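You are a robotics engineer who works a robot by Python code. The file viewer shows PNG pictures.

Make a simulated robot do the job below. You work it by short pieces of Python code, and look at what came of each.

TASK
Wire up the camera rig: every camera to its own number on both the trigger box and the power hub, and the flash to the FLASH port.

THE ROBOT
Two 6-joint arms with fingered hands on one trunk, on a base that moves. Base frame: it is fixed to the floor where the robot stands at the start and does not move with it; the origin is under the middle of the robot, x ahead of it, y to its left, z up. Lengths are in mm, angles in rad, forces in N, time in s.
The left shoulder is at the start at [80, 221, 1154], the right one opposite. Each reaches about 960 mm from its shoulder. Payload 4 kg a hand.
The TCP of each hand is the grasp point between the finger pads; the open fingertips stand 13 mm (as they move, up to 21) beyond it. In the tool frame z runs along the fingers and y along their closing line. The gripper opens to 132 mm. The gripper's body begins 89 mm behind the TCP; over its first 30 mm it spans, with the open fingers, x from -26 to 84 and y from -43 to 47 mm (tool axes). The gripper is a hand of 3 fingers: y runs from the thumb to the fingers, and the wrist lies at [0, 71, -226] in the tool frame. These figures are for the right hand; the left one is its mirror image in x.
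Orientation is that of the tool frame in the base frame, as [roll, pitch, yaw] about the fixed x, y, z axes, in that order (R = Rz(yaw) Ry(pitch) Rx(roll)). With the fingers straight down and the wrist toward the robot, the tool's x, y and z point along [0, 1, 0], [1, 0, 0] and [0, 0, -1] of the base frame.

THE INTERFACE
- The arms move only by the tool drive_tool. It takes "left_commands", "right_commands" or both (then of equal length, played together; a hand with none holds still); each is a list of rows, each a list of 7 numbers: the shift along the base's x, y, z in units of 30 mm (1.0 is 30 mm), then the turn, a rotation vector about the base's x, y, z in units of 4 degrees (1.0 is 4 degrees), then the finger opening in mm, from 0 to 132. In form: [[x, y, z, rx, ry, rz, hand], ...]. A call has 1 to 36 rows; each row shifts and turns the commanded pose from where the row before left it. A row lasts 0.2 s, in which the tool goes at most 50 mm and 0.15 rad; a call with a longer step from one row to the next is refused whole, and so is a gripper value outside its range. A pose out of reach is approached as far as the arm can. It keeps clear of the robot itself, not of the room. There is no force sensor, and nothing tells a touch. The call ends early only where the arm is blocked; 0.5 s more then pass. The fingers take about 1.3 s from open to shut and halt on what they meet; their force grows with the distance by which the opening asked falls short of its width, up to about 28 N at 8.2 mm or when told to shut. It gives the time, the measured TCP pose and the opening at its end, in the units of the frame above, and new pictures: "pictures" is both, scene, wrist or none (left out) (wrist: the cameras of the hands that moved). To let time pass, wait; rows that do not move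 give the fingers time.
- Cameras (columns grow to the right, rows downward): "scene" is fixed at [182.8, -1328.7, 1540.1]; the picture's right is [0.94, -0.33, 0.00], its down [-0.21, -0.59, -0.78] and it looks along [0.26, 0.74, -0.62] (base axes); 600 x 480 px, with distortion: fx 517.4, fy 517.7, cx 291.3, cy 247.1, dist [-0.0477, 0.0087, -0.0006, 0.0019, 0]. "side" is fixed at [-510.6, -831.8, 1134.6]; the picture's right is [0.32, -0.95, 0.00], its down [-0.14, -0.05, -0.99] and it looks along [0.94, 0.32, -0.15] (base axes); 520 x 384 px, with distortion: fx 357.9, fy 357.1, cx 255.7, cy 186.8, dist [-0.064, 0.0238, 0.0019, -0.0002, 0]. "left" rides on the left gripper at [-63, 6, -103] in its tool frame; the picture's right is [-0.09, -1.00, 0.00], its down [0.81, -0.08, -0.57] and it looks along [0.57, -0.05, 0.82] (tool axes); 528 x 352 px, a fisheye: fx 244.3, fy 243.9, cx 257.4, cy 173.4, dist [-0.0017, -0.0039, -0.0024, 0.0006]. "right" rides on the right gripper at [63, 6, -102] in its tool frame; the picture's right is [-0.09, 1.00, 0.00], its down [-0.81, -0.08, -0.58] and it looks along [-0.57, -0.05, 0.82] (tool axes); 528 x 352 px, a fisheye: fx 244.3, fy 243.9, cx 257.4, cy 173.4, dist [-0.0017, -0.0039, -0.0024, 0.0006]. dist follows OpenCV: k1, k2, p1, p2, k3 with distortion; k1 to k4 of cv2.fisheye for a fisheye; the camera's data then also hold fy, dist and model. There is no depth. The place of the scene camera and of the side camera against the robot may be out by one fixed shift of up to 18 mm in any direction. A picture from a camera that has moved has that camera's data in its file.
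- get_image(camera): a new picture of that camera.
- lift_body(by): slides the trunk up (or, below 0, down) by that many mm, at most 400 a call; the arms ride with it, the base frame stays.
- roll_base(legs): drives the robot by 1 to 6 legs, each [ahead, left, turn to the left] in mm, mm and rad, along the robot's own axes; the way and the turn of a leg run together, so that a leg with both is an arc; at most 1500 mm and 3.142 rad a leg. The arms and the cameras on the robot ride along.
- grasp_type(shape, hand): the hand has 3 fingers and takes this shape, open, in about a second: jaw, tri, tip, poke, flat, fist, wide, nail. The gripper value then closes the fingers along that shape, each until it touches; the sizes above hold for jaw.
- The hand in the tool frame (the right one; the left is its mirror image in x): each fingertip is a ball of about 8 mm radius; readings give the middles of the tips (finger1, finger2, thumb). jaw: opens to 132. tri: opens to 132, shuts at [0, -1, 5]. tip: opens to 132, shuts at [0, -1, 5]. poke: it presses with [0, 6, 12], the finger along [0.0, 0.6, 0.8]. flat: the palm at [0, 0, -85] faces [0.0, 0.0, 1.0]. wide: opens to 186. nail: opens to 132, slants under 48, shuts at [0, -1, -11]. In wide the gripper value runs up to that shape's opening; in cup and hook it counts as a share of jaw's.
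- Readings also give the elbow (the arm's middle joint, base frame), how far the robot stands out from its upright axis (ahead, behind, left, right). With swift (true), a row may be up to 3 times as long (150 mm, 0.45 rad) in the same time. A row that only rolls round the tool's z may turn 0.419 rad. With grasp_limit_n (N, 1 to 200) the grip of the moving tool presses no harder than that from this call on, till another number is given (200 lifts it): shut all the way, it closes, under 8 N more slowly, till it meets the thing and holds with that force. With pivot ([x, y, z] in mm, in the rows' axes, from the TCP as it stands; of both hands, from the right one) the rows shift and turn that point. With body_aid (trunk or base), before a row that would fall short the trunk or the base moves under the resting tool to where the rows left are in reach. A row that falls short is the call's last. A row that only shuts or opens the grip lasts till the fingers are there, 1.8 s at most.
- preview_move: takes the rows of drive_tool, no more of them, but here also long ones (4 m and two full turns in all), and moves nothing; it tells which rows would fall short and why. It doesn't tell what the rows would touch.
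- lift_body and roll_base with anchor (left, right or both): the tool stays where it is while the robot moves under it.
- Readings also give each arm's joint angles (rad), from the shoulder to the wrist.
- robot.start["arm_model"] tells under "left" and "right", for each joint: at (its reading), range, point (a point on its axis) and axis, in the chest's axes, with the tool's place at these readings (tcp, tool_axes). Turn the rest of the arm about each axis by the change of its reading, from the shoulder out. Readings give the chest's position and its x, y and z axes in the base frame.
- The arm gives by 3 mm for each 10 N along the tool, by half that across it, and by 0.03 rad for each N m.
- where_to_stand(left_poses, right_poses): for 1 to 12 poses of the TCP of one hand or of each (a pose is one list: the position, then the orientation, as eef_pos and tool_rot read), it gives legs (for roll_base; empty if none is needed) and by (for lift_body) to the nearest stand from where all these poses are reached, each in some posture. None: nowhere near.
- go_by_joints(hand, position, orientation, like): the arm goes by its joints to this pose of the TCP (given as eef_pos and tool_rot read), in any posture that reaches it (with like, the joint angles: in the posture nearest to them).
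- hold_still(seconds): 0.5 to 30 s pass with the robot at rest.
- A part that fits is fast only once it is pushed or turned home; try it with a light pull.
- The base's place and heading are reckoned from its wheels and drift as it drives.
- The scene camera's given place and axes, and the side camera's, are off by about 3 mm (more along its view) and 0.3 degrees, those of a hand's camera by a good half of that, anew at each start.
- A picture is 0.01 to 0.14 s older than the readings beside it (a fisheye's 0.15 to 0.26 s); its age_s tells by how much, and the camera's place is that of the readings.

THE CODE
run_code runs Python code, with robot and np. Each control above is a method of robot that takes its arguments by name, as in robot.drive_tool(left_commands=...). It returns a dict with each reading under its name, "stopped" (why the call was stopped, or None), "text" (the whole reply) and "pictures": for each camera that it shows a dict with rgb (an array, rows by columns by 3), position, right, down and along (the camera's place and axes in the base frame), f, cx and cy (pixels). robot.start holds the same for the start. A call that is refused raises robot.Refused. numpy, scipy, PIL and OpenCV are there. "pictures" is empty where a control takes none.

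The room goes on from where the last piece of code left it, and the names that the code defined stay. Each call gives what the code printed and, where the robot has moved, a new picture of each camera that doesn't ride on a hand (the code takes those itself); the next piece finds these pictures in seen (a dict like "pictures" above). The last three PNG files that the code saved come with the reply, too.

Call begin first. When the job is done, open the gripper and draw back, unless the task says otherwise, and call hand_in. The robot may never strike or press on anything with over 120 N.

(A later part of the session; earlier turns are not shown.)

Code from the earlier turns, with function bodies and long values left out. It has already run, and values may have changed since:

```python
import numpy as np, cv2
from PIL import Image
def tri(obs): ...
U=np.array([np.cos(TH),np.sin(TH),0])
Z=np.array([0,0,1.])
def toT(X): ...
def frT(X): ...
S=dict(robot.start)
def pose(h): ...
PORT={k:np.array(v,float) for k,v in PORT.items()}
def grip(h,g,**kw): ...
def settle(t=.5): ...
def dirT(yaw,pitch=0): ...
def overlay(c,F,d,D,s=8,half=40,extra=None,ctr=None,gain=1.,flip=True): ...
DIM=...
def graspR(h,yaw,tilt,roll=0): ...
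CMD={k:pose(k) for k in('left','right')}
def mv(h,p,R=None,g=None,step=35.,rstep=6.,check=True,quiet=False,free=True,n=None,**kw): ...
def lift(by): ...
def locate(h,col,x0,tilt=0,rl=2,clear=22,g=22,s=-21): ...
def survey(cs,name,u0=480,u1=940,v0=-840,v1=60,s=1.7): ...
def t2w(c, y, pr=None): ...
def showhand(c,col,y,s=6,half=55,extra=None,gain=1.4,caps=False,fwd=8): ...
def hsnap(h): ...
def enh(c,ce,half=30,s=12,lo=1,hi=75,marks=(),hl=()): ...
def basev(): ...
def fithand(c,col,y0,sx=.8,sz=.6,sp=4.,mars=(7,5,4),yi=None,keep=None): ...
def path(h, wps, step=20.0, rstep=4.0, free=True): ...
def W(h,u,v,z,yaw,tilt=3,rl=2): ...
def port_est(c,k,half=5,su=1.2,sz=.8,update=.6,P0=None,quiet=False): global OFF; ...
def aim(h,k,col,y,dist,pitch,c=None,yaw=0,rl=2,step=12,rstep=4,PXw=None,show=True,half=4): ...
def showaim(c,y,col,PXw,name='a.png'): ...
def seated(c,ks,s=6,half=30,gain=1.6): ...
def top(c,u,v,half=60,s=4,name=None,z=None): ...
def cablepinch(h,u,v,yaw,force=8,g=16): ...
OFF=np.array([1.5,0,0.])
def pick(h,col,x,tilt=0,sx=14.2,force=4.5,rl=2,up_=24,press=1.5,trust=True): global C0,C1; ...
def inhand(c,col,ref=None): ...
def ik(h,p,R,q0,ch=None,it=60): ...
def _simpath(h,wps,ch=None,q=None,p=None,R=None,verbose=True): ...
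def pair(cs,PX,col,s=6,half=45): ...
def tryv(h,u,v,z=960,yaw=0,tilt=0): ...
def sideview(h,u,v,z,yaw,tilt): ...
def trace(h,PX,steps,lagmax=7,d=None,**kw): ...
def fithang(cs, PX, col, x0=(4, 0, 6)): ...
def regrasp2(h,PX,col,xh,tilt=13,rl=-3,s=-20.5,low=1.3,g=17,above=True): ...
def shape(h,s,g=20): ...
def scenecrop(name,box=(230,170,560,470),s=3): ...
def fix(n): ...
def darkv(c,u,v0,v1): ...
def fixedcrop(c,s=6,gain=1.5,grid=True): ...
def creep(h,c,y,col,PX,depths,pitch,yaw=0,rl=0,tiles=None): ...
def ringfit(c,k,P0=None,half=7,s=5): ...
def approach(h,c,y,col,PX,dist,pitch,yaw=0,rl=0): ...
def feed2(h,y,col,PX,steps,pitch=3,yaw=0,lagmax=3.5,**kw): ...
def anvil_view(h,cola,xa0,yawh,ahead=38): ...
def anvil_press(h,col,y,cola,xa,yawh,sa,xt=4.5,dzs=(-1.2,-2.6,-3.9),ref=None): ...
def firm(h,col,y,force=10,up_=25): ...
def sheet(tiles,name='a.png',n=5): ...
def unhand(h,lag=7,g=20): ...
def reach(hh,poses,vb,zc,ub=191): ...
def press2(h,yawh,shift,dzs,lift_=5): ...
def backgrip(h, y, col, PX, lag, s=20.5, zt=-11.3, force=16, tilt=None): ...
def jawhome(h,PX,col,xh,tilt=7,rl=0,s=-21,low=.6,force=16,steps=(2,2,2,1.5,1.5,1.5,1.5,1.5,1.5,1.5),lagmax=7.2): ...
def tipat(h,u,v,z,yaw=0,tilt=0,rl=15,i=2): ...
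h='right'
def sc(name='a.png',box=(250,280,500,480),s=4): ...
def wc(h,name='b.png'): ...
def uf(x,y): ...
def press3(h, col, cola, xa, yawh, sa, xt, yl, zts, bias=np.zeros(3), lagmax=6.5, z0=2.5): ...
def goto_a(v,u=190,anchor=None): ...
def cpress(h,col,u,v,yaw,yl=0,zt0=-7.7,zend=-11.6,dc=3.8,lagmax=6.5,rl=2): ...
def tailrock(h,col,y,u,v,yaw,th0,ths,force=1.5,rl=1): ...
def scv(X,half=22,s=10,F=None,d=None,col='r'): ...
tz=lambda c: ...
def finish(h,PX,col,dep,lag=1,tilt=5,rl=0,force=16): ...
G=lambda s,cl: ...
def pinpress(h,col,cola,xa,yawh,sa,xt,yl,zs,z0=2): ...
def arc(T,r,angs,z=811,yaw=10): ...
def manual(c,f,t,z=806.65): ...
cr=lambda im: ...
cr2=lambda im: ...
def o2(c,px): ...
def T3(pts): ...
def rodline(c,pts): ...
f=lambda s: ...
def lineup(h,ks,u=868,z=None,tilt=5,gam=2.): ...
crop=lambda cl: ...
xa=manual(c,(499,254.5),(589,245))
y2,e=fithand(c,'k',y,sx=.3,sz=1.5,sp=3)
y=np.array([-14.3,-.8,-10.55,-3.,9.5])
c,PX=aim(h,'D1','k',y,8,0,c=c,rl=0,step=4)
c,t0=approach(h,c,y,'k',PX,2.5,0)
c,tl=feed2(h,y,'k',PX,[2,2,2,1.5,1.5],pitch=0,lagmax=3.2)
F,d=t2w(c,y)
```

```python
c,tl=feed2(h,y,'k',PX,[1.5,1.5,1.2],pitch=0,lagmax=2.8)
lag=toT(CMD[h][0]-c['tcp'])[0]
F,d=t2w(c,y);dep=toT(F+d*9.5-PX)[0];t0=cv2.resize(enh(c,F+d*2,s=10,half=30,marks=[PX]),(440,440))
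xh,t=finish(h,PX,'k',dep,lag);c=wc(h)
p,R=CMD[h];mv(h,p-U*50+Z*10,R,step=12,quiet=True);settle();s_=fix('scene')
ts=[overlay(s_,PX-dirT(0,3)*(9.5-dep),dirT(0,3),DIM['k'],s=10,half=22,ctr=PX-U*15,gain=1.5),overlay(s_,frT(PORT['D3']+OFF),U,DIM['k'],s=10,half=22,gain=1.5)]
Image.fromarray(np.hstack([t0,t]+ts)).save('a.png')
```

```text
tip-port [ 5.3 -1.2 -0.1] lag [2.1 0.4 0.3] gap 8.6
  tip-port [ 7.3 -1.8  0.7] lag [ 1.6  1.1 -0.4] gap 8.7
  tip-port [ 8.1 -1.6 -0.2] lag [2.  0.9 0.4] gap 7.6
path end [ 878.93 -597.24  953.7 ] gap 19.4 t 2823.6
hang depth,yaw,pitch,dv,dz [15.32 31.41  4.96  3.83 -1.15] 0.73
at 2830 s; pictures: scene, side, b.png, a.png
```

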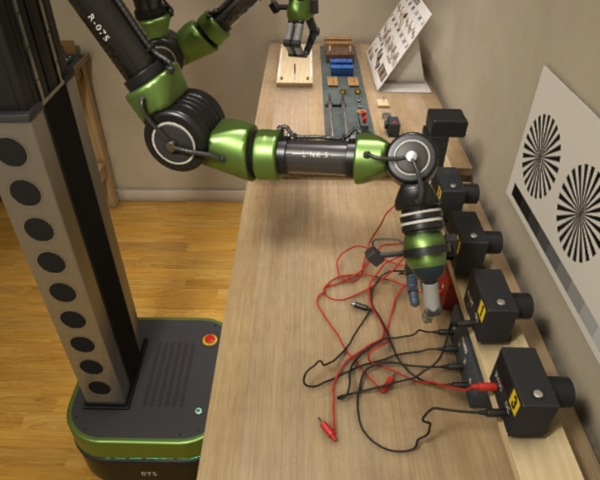

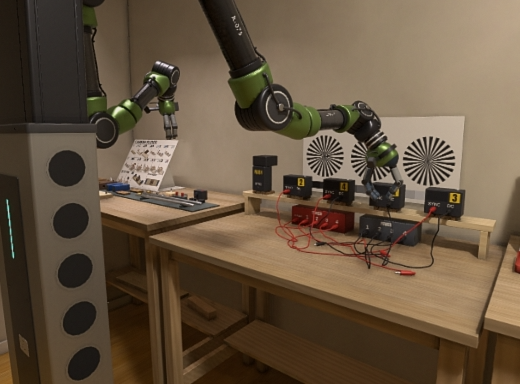

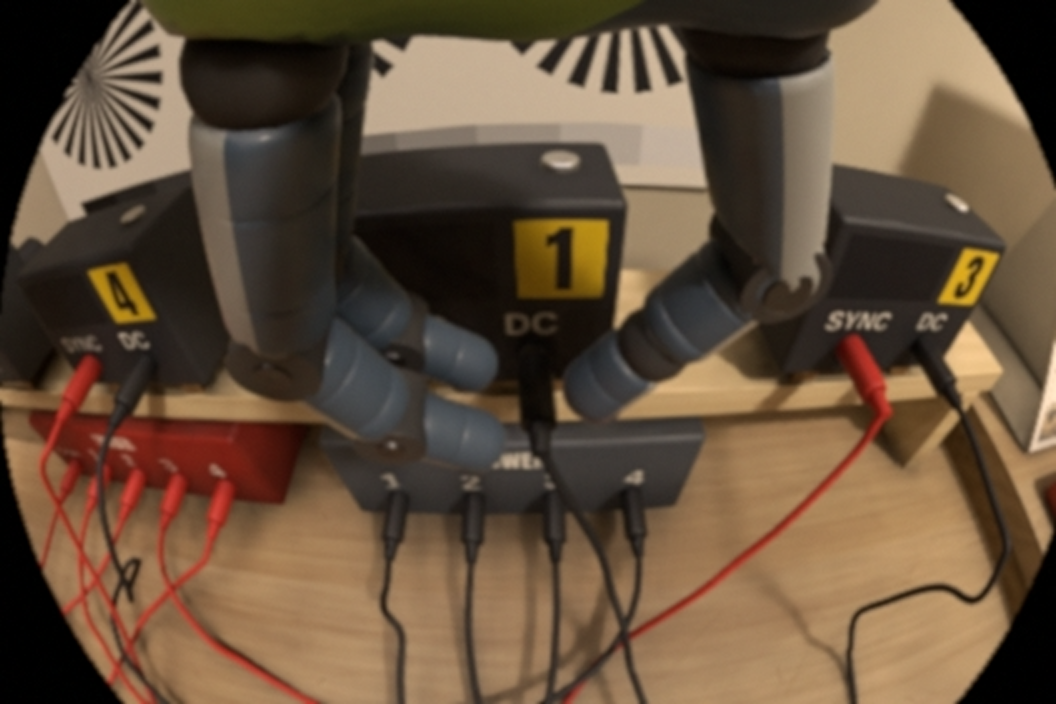

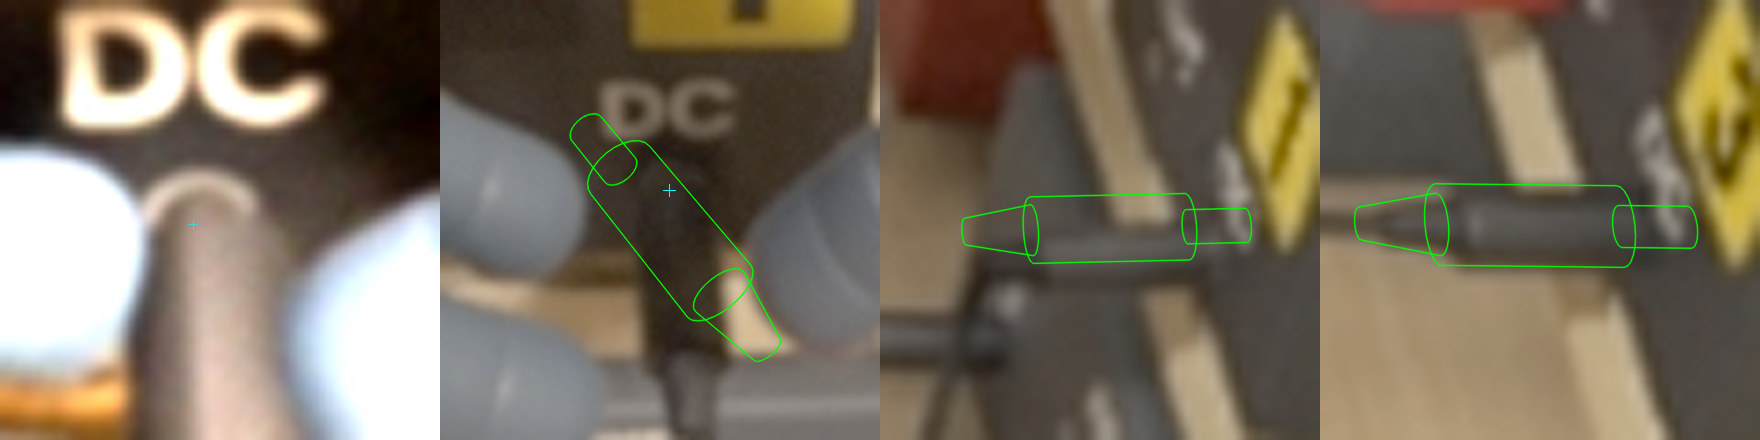

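```python
lag,tl=jawhome(h,PX,'k',[6.8,0,4],tilt=5,low=.3)
H=min(t.shape[0] for t in tl);Image.fromarray(np.hstack([t[:H] for t in tl])).save('a.png');print(lag)
```

```text
path end [ 891.63 -597.49  931.1 ] gap 20.3 t 2832.4
  regrasp err [ 0.92 -0.18  0.02] cmd-pose [-1.49  0.97 -0.37]
  gap 8.4 [[11.4, 6.8, 5.4], [-11.7, 8.7, 5.2], [-0.3, -14.0, 2.7]]
  cmd -22.6 tcp -23.1 lag [0.5 0.4 0.2] gap 8.3
  cmd -20.6 tcp -22.8 lag [2.2 0.5 0.2] gap 8.3
  cmd -18.6 tcp -23.3 lag [4.7 1.1 0.9] gap 8.3
  cmd -17.1 tcp -22.8 lag [5.7 1.  1.2] gap 8.3
  cmd -15.6 tcp -19.0 lag [3.4 0.3 1.5] gap 8.3
  cmd -14.1 tcp -18.5 lag [4.4 0.3 1.7] gap 8.3
  cmd -12.6 tcp -18.1 lag [5.5 0.3 2.1] gap 8.5
  cmd -11.1 tcp -18.2 lag [7.1 0.2 2.1] gap 8.5
  cmd -9.6 tcp -17.9 lag [ 8.3 -0.   1.8] gap 8.5
  gap 8.5 [[12.1, 6.3, 4.2], [-11.6, 9.5, 4.4], [-0.3, -14.0, 2.7]]
8.326681520842012
at 2846 s; pictures: scene, side, a.png
```

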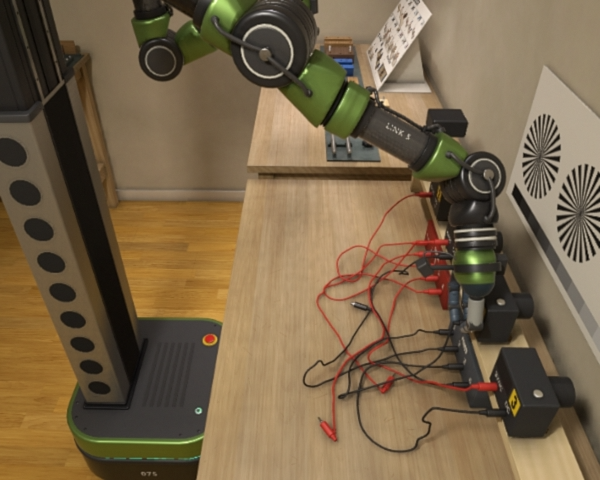

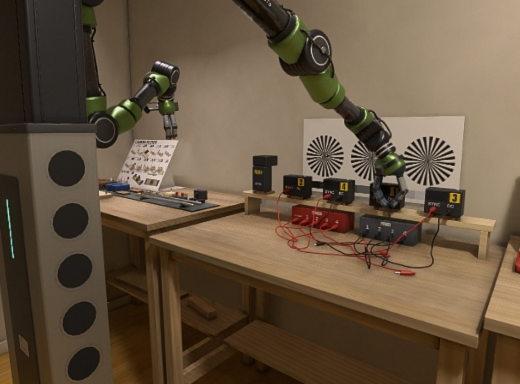

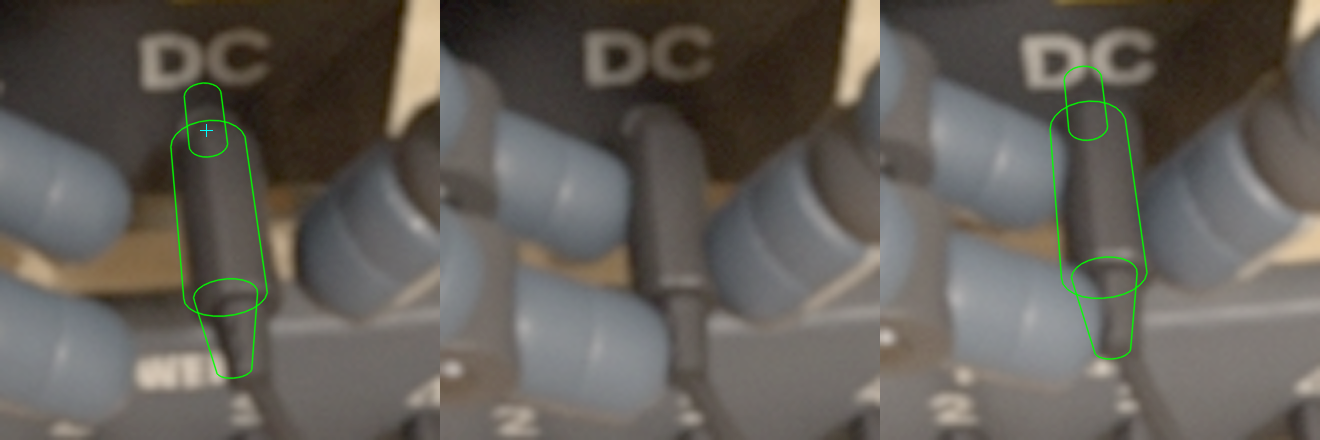

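```python
unhand(h,lag=7.5);settle();c=hsnap(h);t1=seated(c,['D1'],s=8,half=33)
Image.fromarray(t1[0]).save('c.png')
mv(h,*W(h,740,-620,980,0,3,0),step=20,quiet=True)
lift(-130+50)
shape(h,'nail',132);cs=[]
for (u,v,z,yw) in [(690,-700,930,0),(660,-540,930,0)]:
    mv(h,*W(h,u,v,z,yw,0,0),quiet=True);settle();cs.append(hsnap(h))
survey(cs,'a.png',540,900,-820,-360,s=3);print(S['chest position'])
```

```text
path end [ 866.59 -596.22  971.7 ] gap 19.4 t 2853.0
[114.9, -246.2, 1449.9]
at 2862 s; pictures: scene, side, c.png, a.png
```

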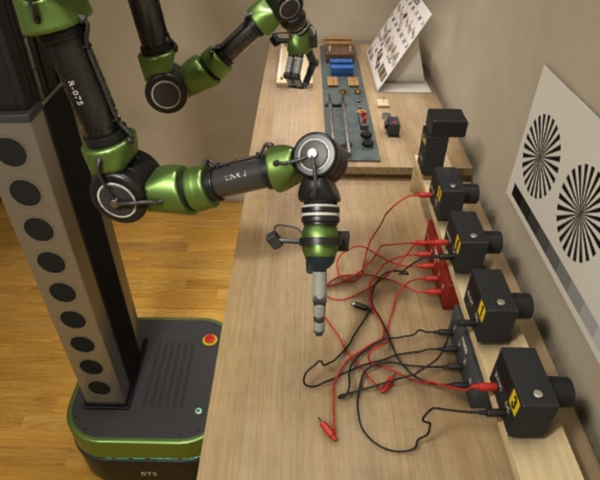

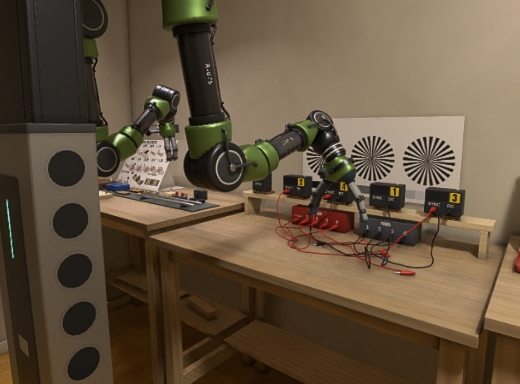

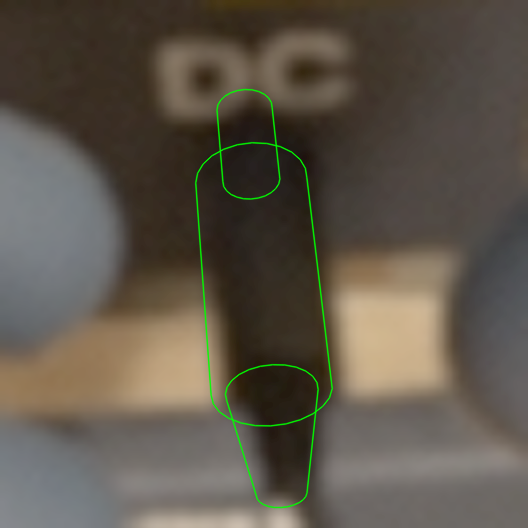

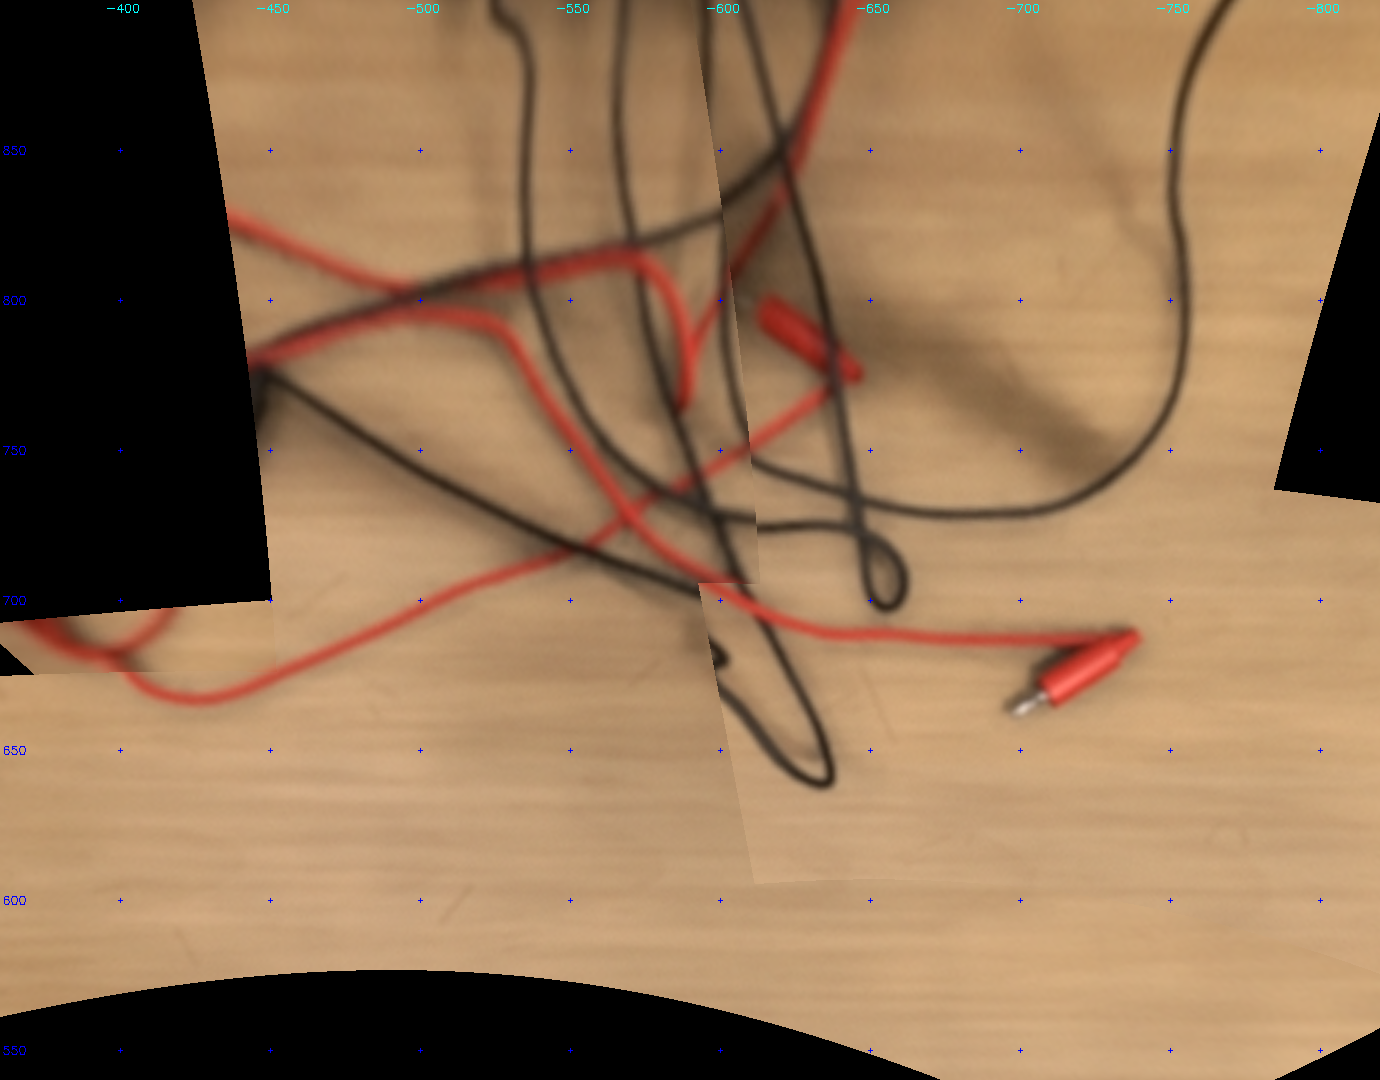

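```python
lift(-50)
goto_a(-400,190)
grip(h,26,grasp_limit_n=200)
print(reach('right',[(688,-683,799,yw,0,1) for yw in(55,65,75)]+[(640,-730,915,65,0,1),(565,-690,800,60,0,1),(565,-690,800,45,0,1)],basev(),1400))
mv(h,*W(h,690,-685,835,65,0,1),quiet=True,step=20);settle();c=wc(h)
Image.fromarray(top(c,685,-685,half=70,s=5,z=803)).save('a.png')
```

```text
base None [ 188.04 -395.96] 0.14540671382961207 [ 657.4  -745.68  880.9 ] [639.57 -86.61 989.2 ] 1400.0
[0.46, 0.24, 0.0, 0.01, 0.28, 0.56]
at 2872 s; pictures: scene, side, b.png, a.png
```

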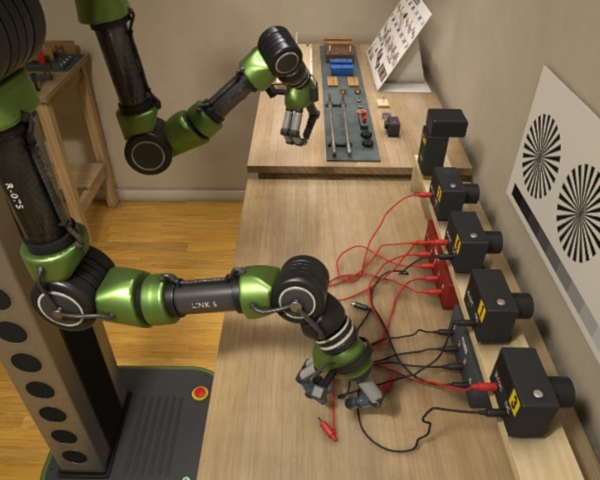

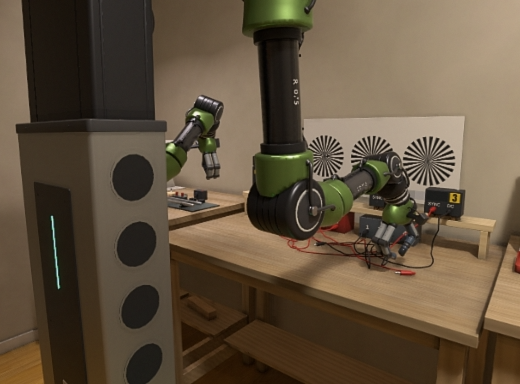

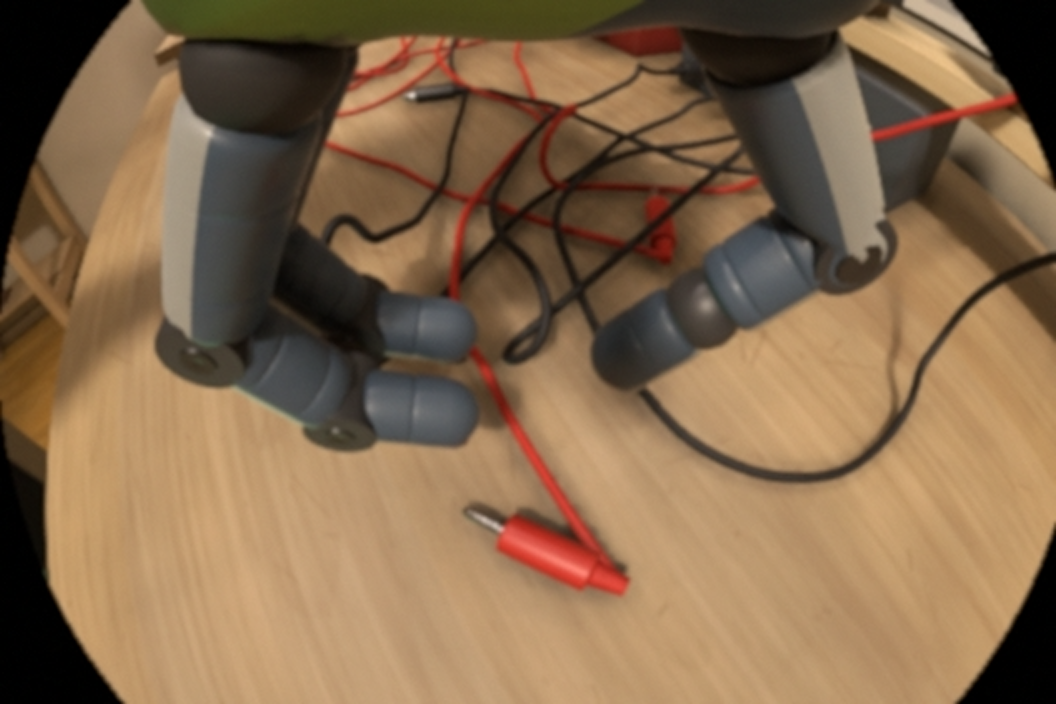

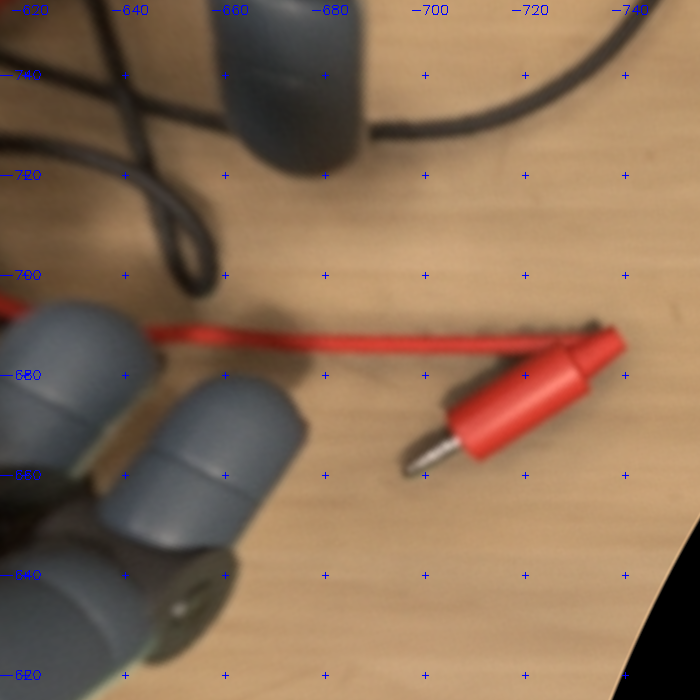

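```python
cablepinch(h,687,-678,63,force=6.5,g=22);settle()
path(h,[W(h,685,-682,830,60,0,1),W(h,660,-705,880,52,0,1),W(h,650,-715,915,48,0,1)],step=8);settle(1.5)
c=wc(h);s_=sc('a.png',box=(270,330,400,460),s=6)
```

```text
right at [ 687.14 -677.88  799.3 ] err [ 0.92 -0.28  1.11] [-0.2   0.11 -0.02] gap 22.1 t 2874.1
path end [ 651.85 -715.29  914.7 ] gap 0.0 t 2880.4
at 2882 s; pictures: scene, side, b.png, a.png
```

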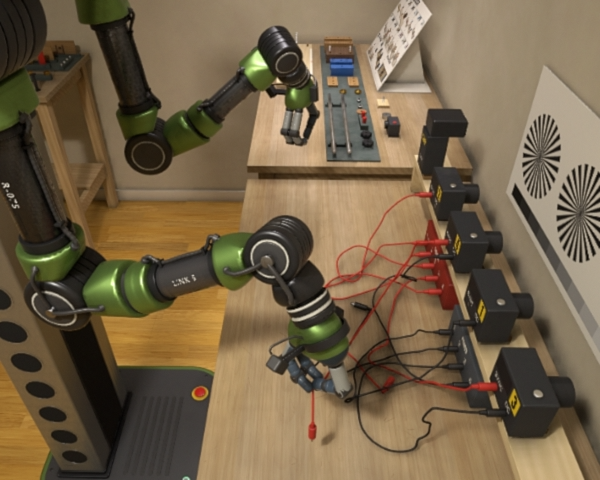

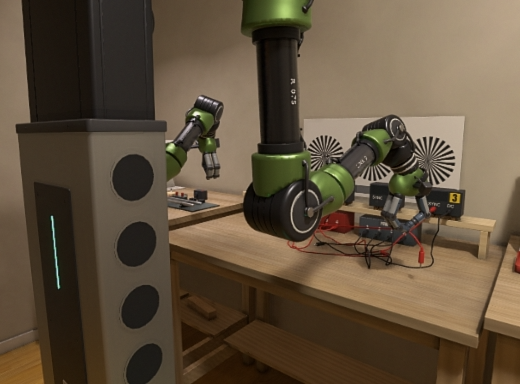

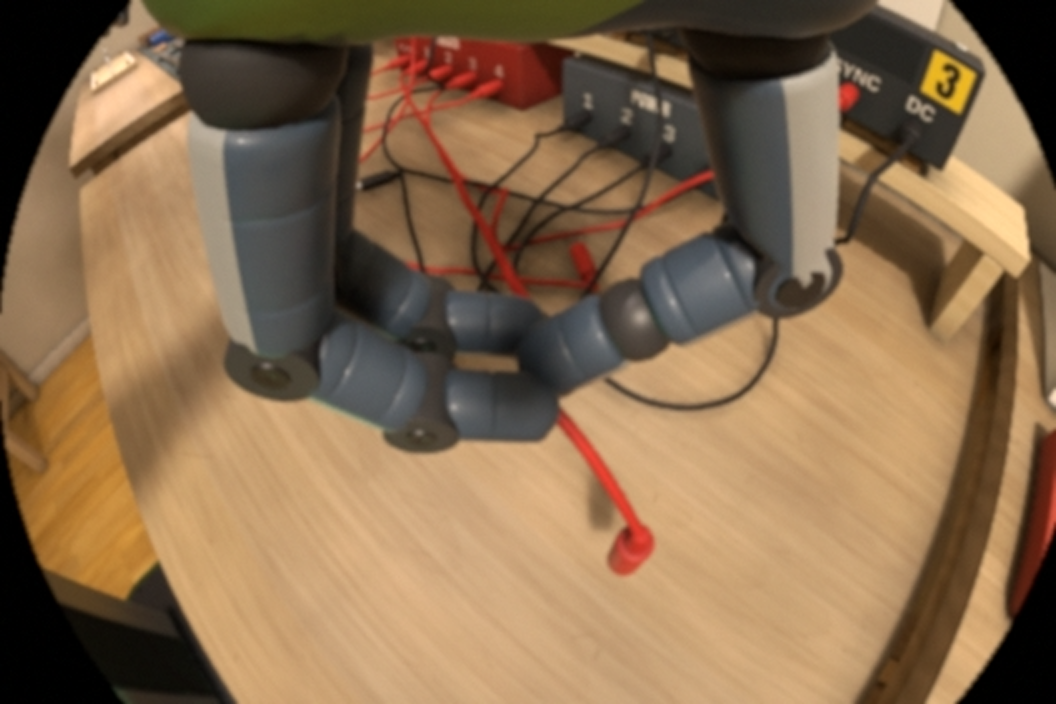

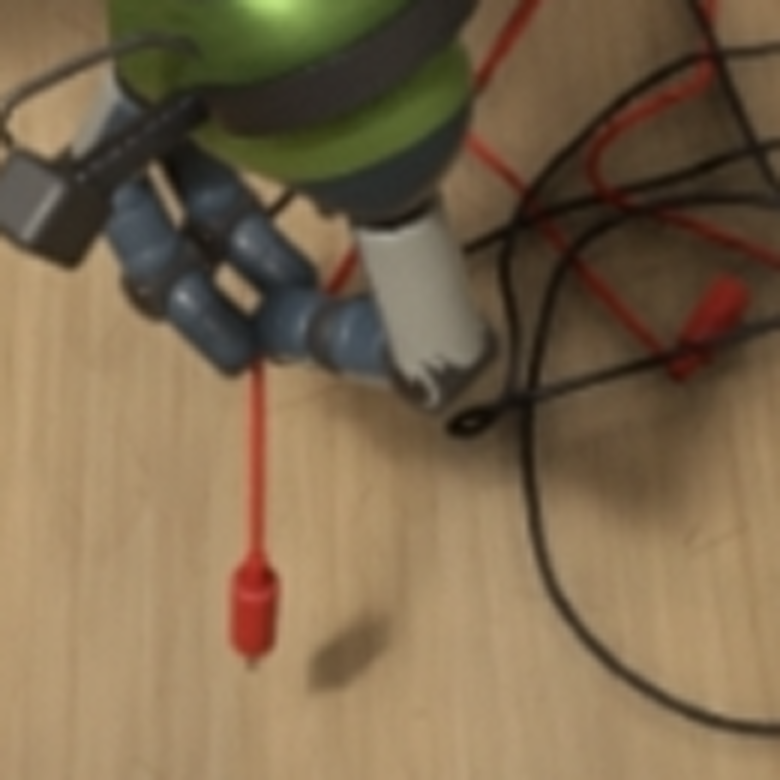

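```python
X,r=tri([(c,uf(638,530)),(s_,(270+257/6,330+553/6))]);print('tail',toT(X),r,toT(X-pose(h)[0]))
path(h,[W(h,650,-640,915,48,0,1),W(h,635,-490,915,60,0,1)],step=12);settle(2)
c=wc(h);s_=sc('a.png',box=(250,250,380,380),s=6)
```

```text
tail [ 656.41 -754.42  871.8 ] [5.0, 2.2] [  4.74 -38.74 -43.2 ]
path end [ 635.93 -488.49  913.6 ] gap 0.0 t 2886.7
at 2889 s; pictures: scene, side, b.png, a.png
```

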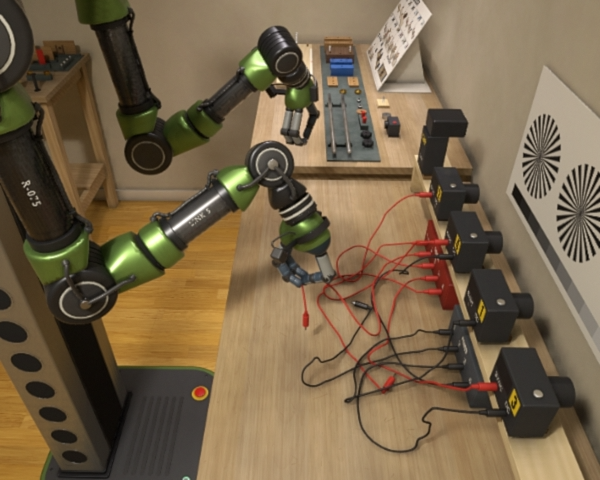

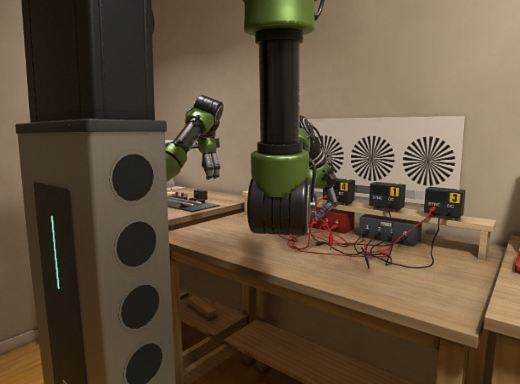

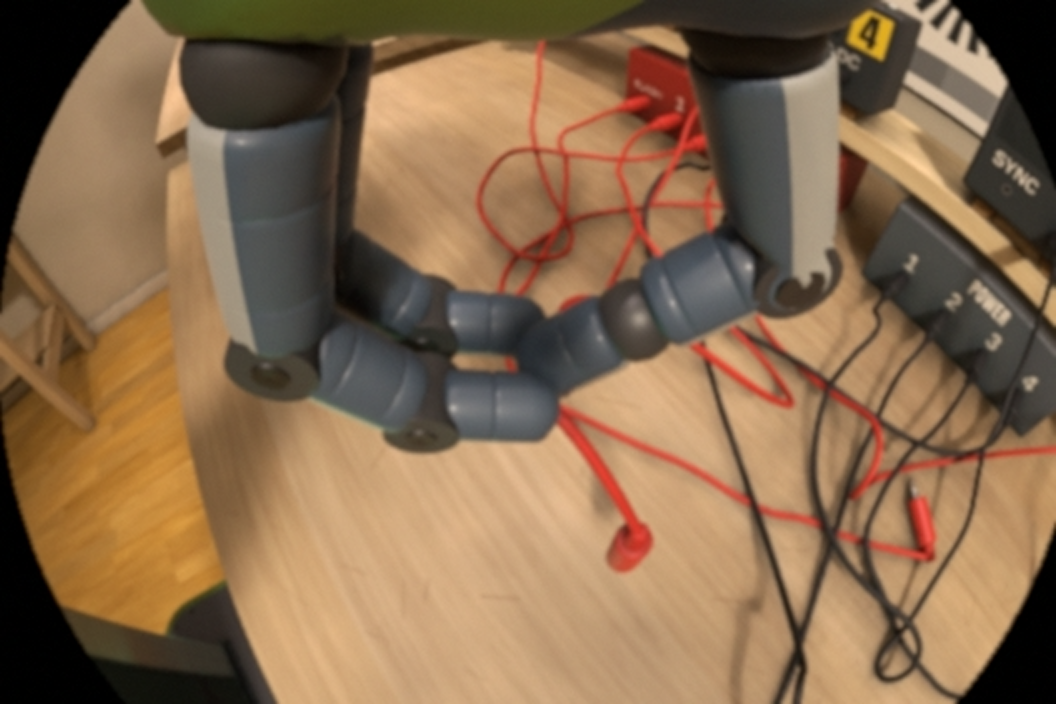

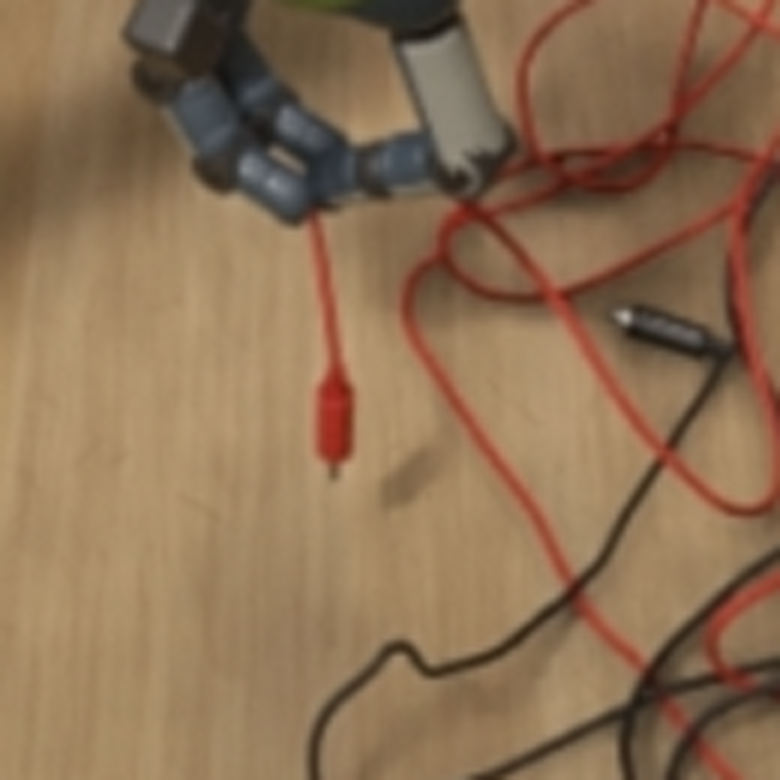

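```python
wp=[W(h,635,-490,895,60,0,1)]
for th in(15,30,45,60,75,88): wp.append(W(h,633-50*np.sin(np.radians(th)),-490,843+50*np.cos(np.radians(th)),60,0,1))
wp+=[W(h,572,-484,822,64,0,1),W(h,560,-480,803,68,0,1)]
path(h,wp,step=6);settle()
grip(h,18,grasp_limit_n=200)
p,R=CMD[h];mv(h,p+Z*40,R,step=10,quiet=True)
mv(h,*W(h,615,-525,850,5,0,2),quiet=True,step=15);settle();c=wc(h)
```

```text
path end [ 559.36 -480.31  803.3 ] gap 0.0 t 2895.1
at 2901 s; pictures: scene, side, b.png
```

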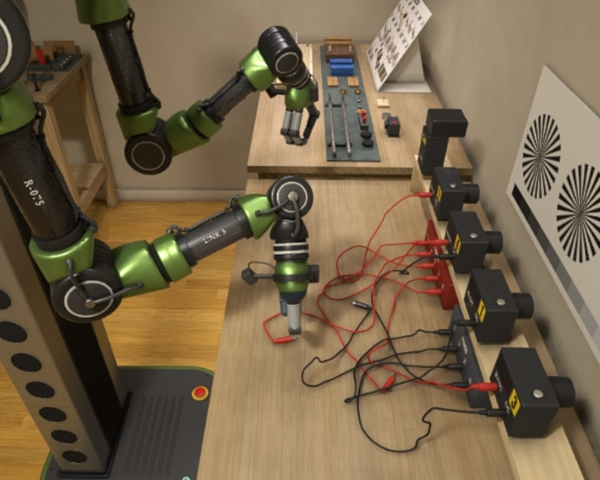

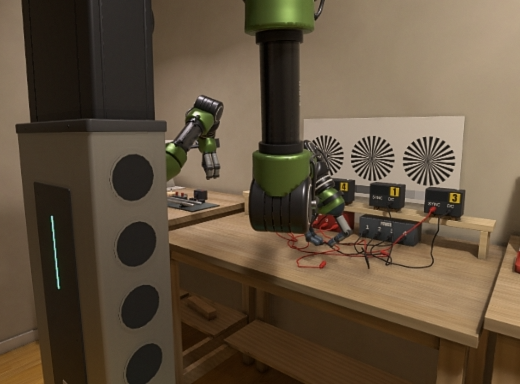

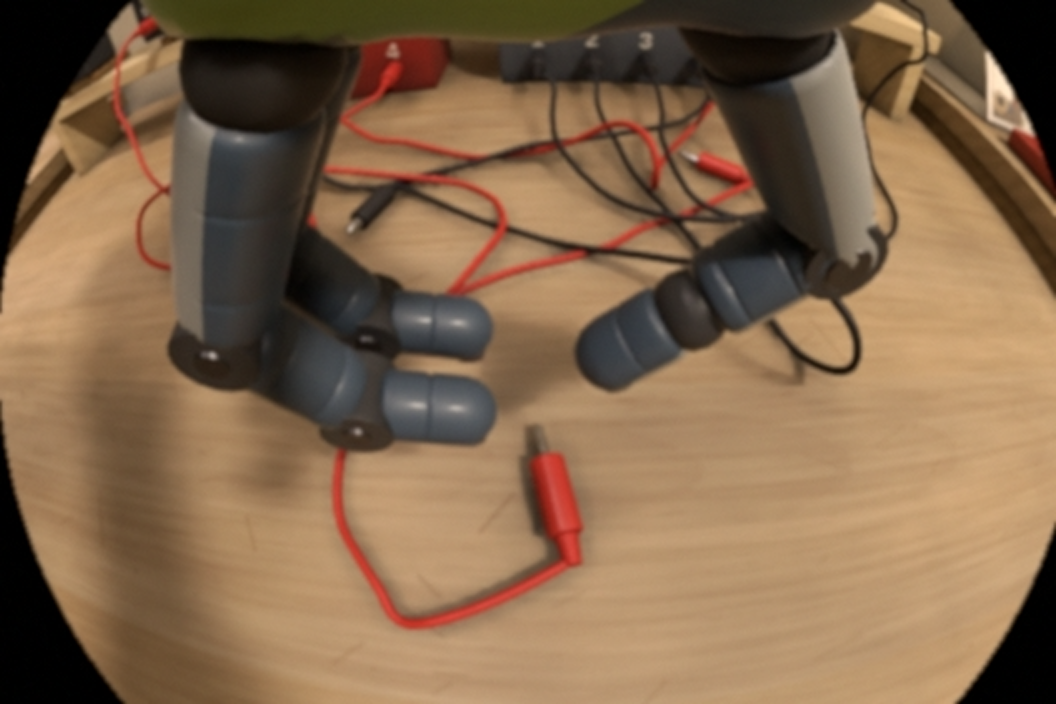

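```python
xm=manual(c,(547,462),(571,562),z=807.1)
x,t1=locate(h,'r',[xm[0],xm[1],xm[3]],g=18,s=-15,clear=14)
x,t2=locate(h,'r',[x[0],x[1],x[3]],g=18,s=-15,clear=14)
Image.fromarray(np.hstack([t1,t2])).save('c.png')
y=pick(h,'r',x,sx=14)
```

```text
[ 613.82 -525.96  807.1    11.64    0.  ] 34.31908451884117
plug [ 613.7  -526.61  806.7    11.6    -0.09] 0.44
plug [ 613.69 -526.45  806.71   11.66   -0.08] 0.44
right at [ 599.02 -528.43  797.6 ] err [-0.25 -0.07  1.22] [-0.35 -0.07  0.37] gap 19.0 t 2905.1
[[12.8, 17.3, -10.5], [-11.8, 17.0, -10.4], [0.1, -18.1, -12.6]]
before closing [-16.12  -0.42  -7.79  -0.43   0.12] 0.50
path end [ 600.62 -528.68  799.4 ] gap 18.3 t 2906.1
before closing [-13.35  -0.52  -7.74  -0.6    0.24] 0.49
in hand [-13.91  -0.43  -7.98  -0.37  -2.08] 0.46 8.2
at 2909 s; pictures: scene, side, c.png, a.png
```

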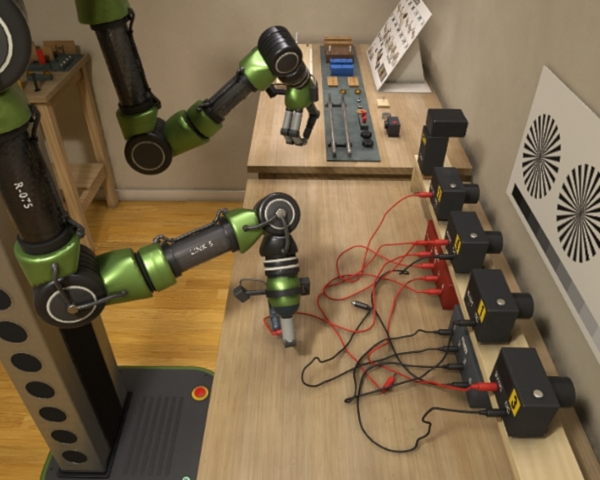

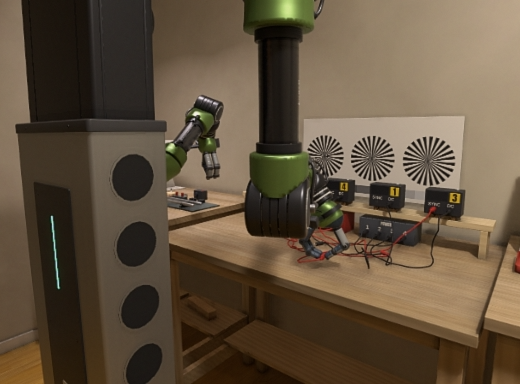

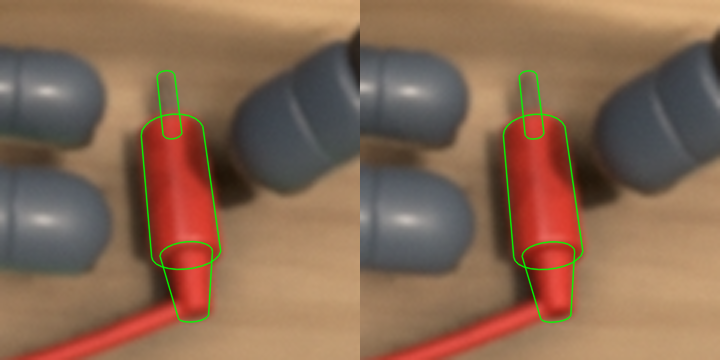

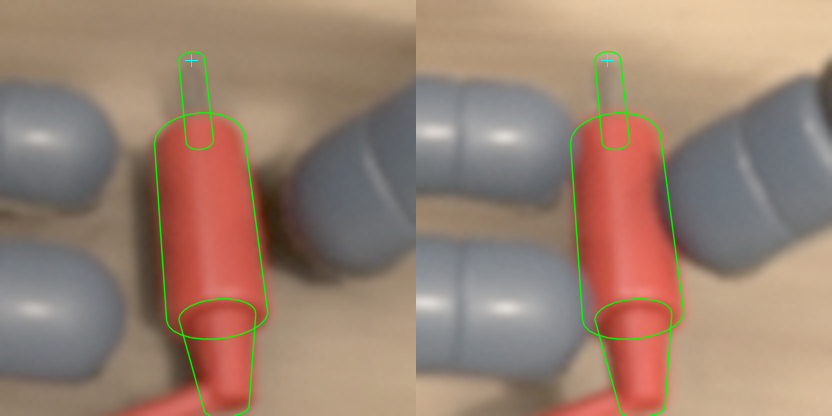

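```python
path(h,[W(h,650,-530,840,35,0,1),W(h,716,-505,834,63,0,1)],step=12,rstep=3);settle()
c=wc(h);print(S['right_finger_gap'])
Image.fromarray(np.hstack([fixedcrop(c,s=4),overlay(c,frT(xa[:3]),dirT(xa[3]),DIM['k'],s=6,half=40)])).save('c.png')
```

```text
path end [ 716.97 -505.14  834.2 ] gap 8.2 t 2913.2
8.2
at 2914 s; pictures: scene, side, b.png, c.png
```

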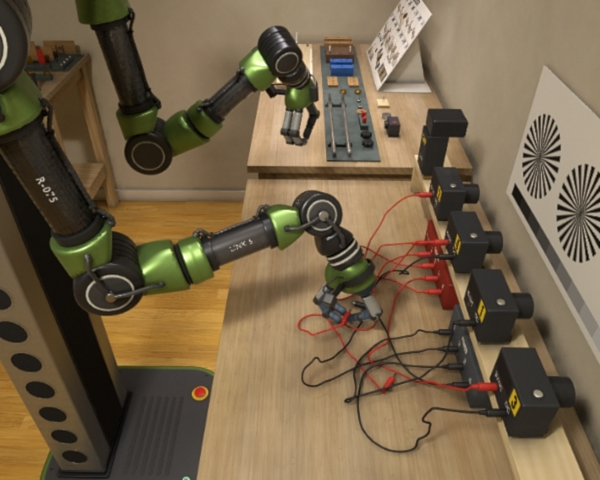

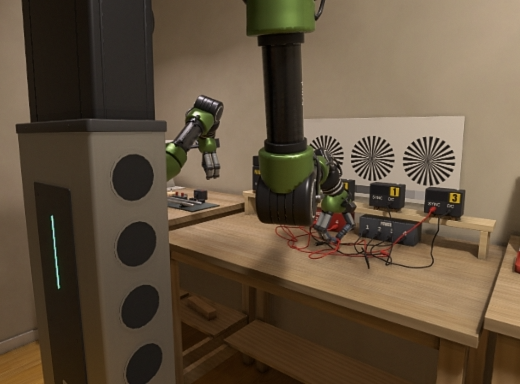

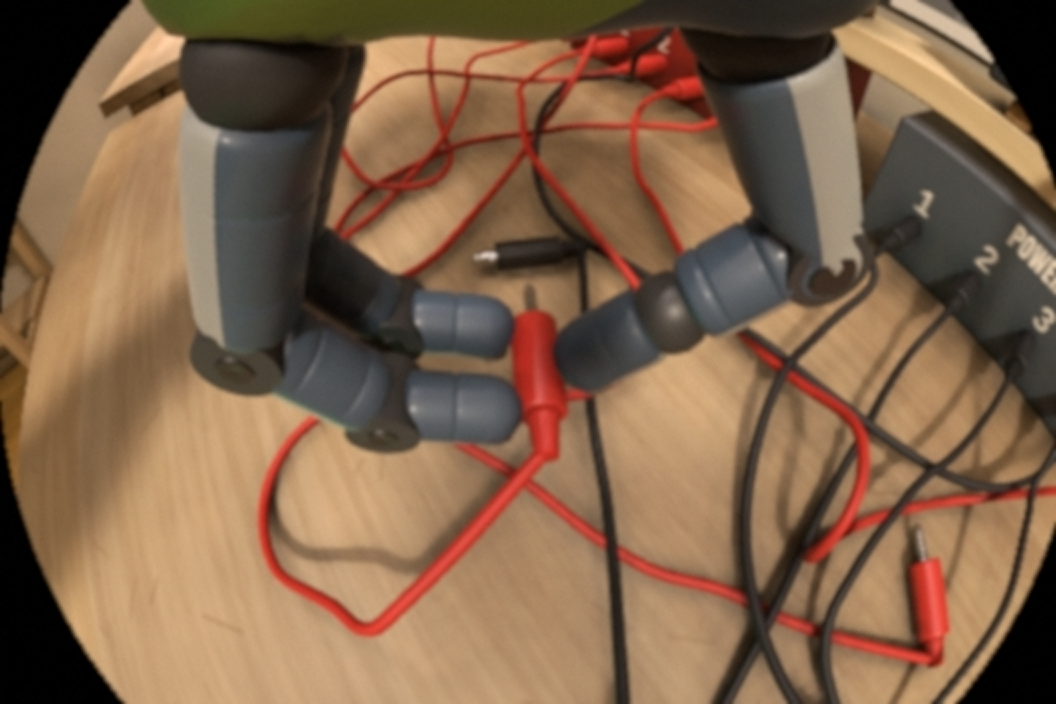

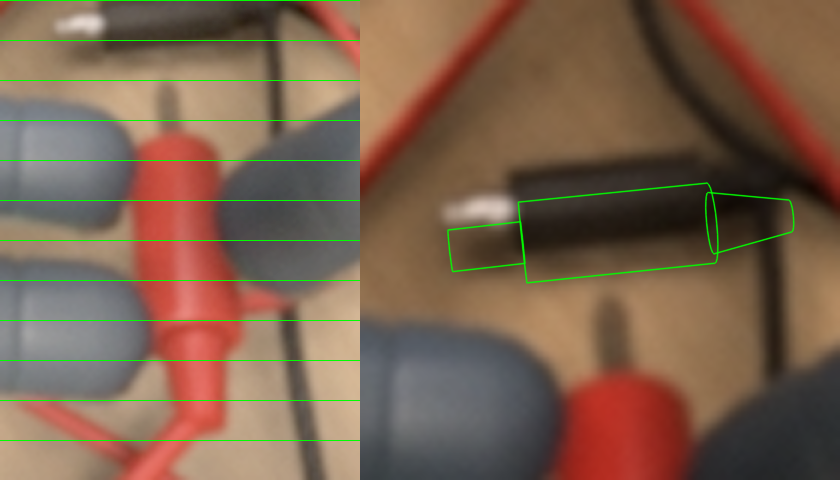

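```python
xa=manual(c,(496,256.5),(585,248.5))
def hover(h,col,cola,xa,yawh,sa,xt,zt=-3.5):
    sg=1 if h=='right' else -1
    A_=frT(xa[:3])+dirT(xa[3])*sa;A_[2]=801.3+2*DIM[cola]['rb']+DIM[col]['rb']
    R=graspR(h,yawh,0,1);p=A_-R@np.array([sg*xt,0,zt])
    path(h,[(p+Z*12,R),(p,R)],step=8);settle();c=hsnap(h)
    return c,overlay(c,frT(xa[:3]),dirT(xa[3]),DIM[cola],s=8,half=45,ctr=A_,gain=1.7)
c,t=hover(h,'r','k',xa,xa[3]-86,-21.5,2,zt=-2)
Image.fromarray(t).save('c.png')
```

```text
[ 744.68 -429.88  806.65  154.81    0.  ] 36.14265112730226
path end [ 764.44 -437.3   816.1 ] gap 8.0 t 2916.7
at 2917 s; pictures: scene, side, c.png
```

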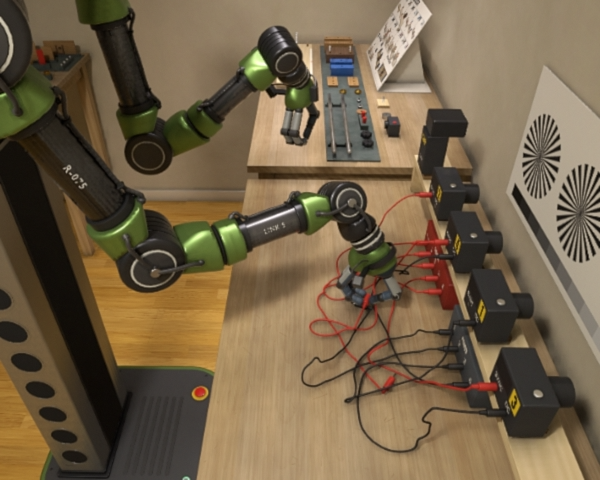

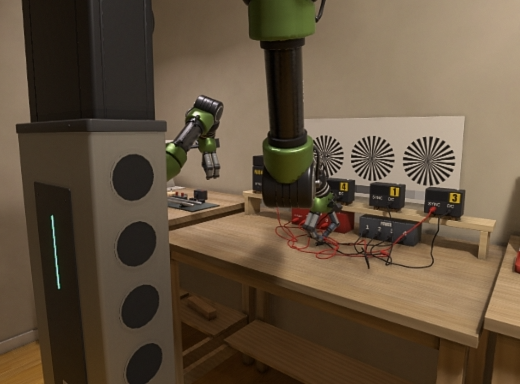

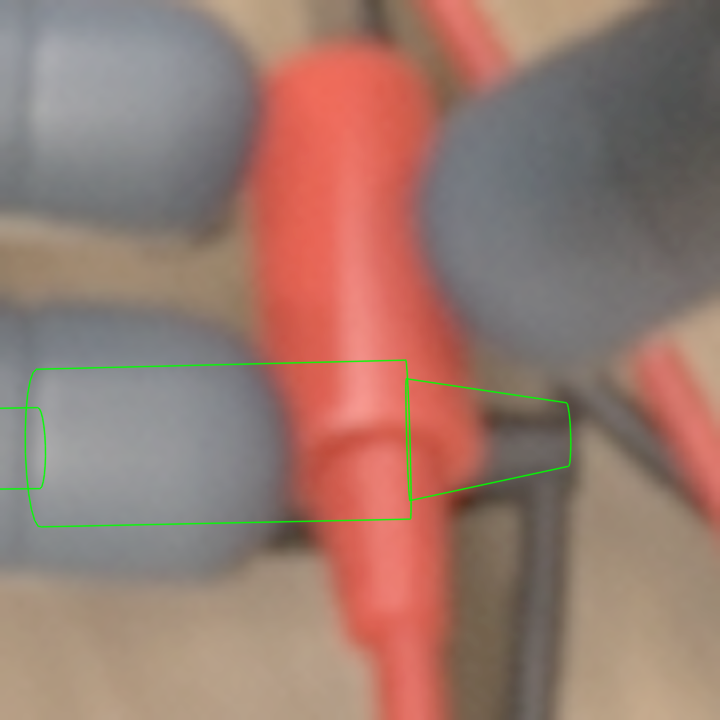

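```python
xa[:2]-=1.5*np.array([np.cos(np.radians(68.8)),np.sin(np.radians(68.8))])
tl=press3(h,'r','k',xa,xa[3]-86,-21.5,2.3,-.3,(-7.4,-9.6),st=.7,lagmax=5.5)
p,R=CMD[h];grip(h,0,grasp_limit_n=2.5);mv(h,p+Z*12,R,step=3,quiet=True);settle();c=hsnap(h)
tl=list(tl)+[fixedcrop(c,s=4)]
y1,e=fithand(c,'r',[-14,-.3,-10,0,3],sx=.3,sz=3,sp=6);print(y1,e,S['right_finger_gap'])
Image.fromarray(np.hstack([tl[0]]+tl[-2:]+[showhand(c,'r',y1,s=4,half=60)])).save('c.png')
```

```text
path end [ 764.16 -439.11  811.5 ] gap 7.8 t 2918.6
  hover err [ 0.22 -0.64 -1.41]
  cmd -8.1 zt -7.9 7.7
  cmd -8.8 zt -8.3 7.8
  cmd -9.5 zt -8.2 7.5
  cmd -10.2 zt -8.4 7.6
  cmd -10.9 zt -8.4 7.6
  cmd -11.6 zt -11.2 7.5
[-13.4    0.23  -7.13  -0.57  10.5 ] 0.2660003067844467 8.4
at 2930 s; pictures: scene, side, c.png
```

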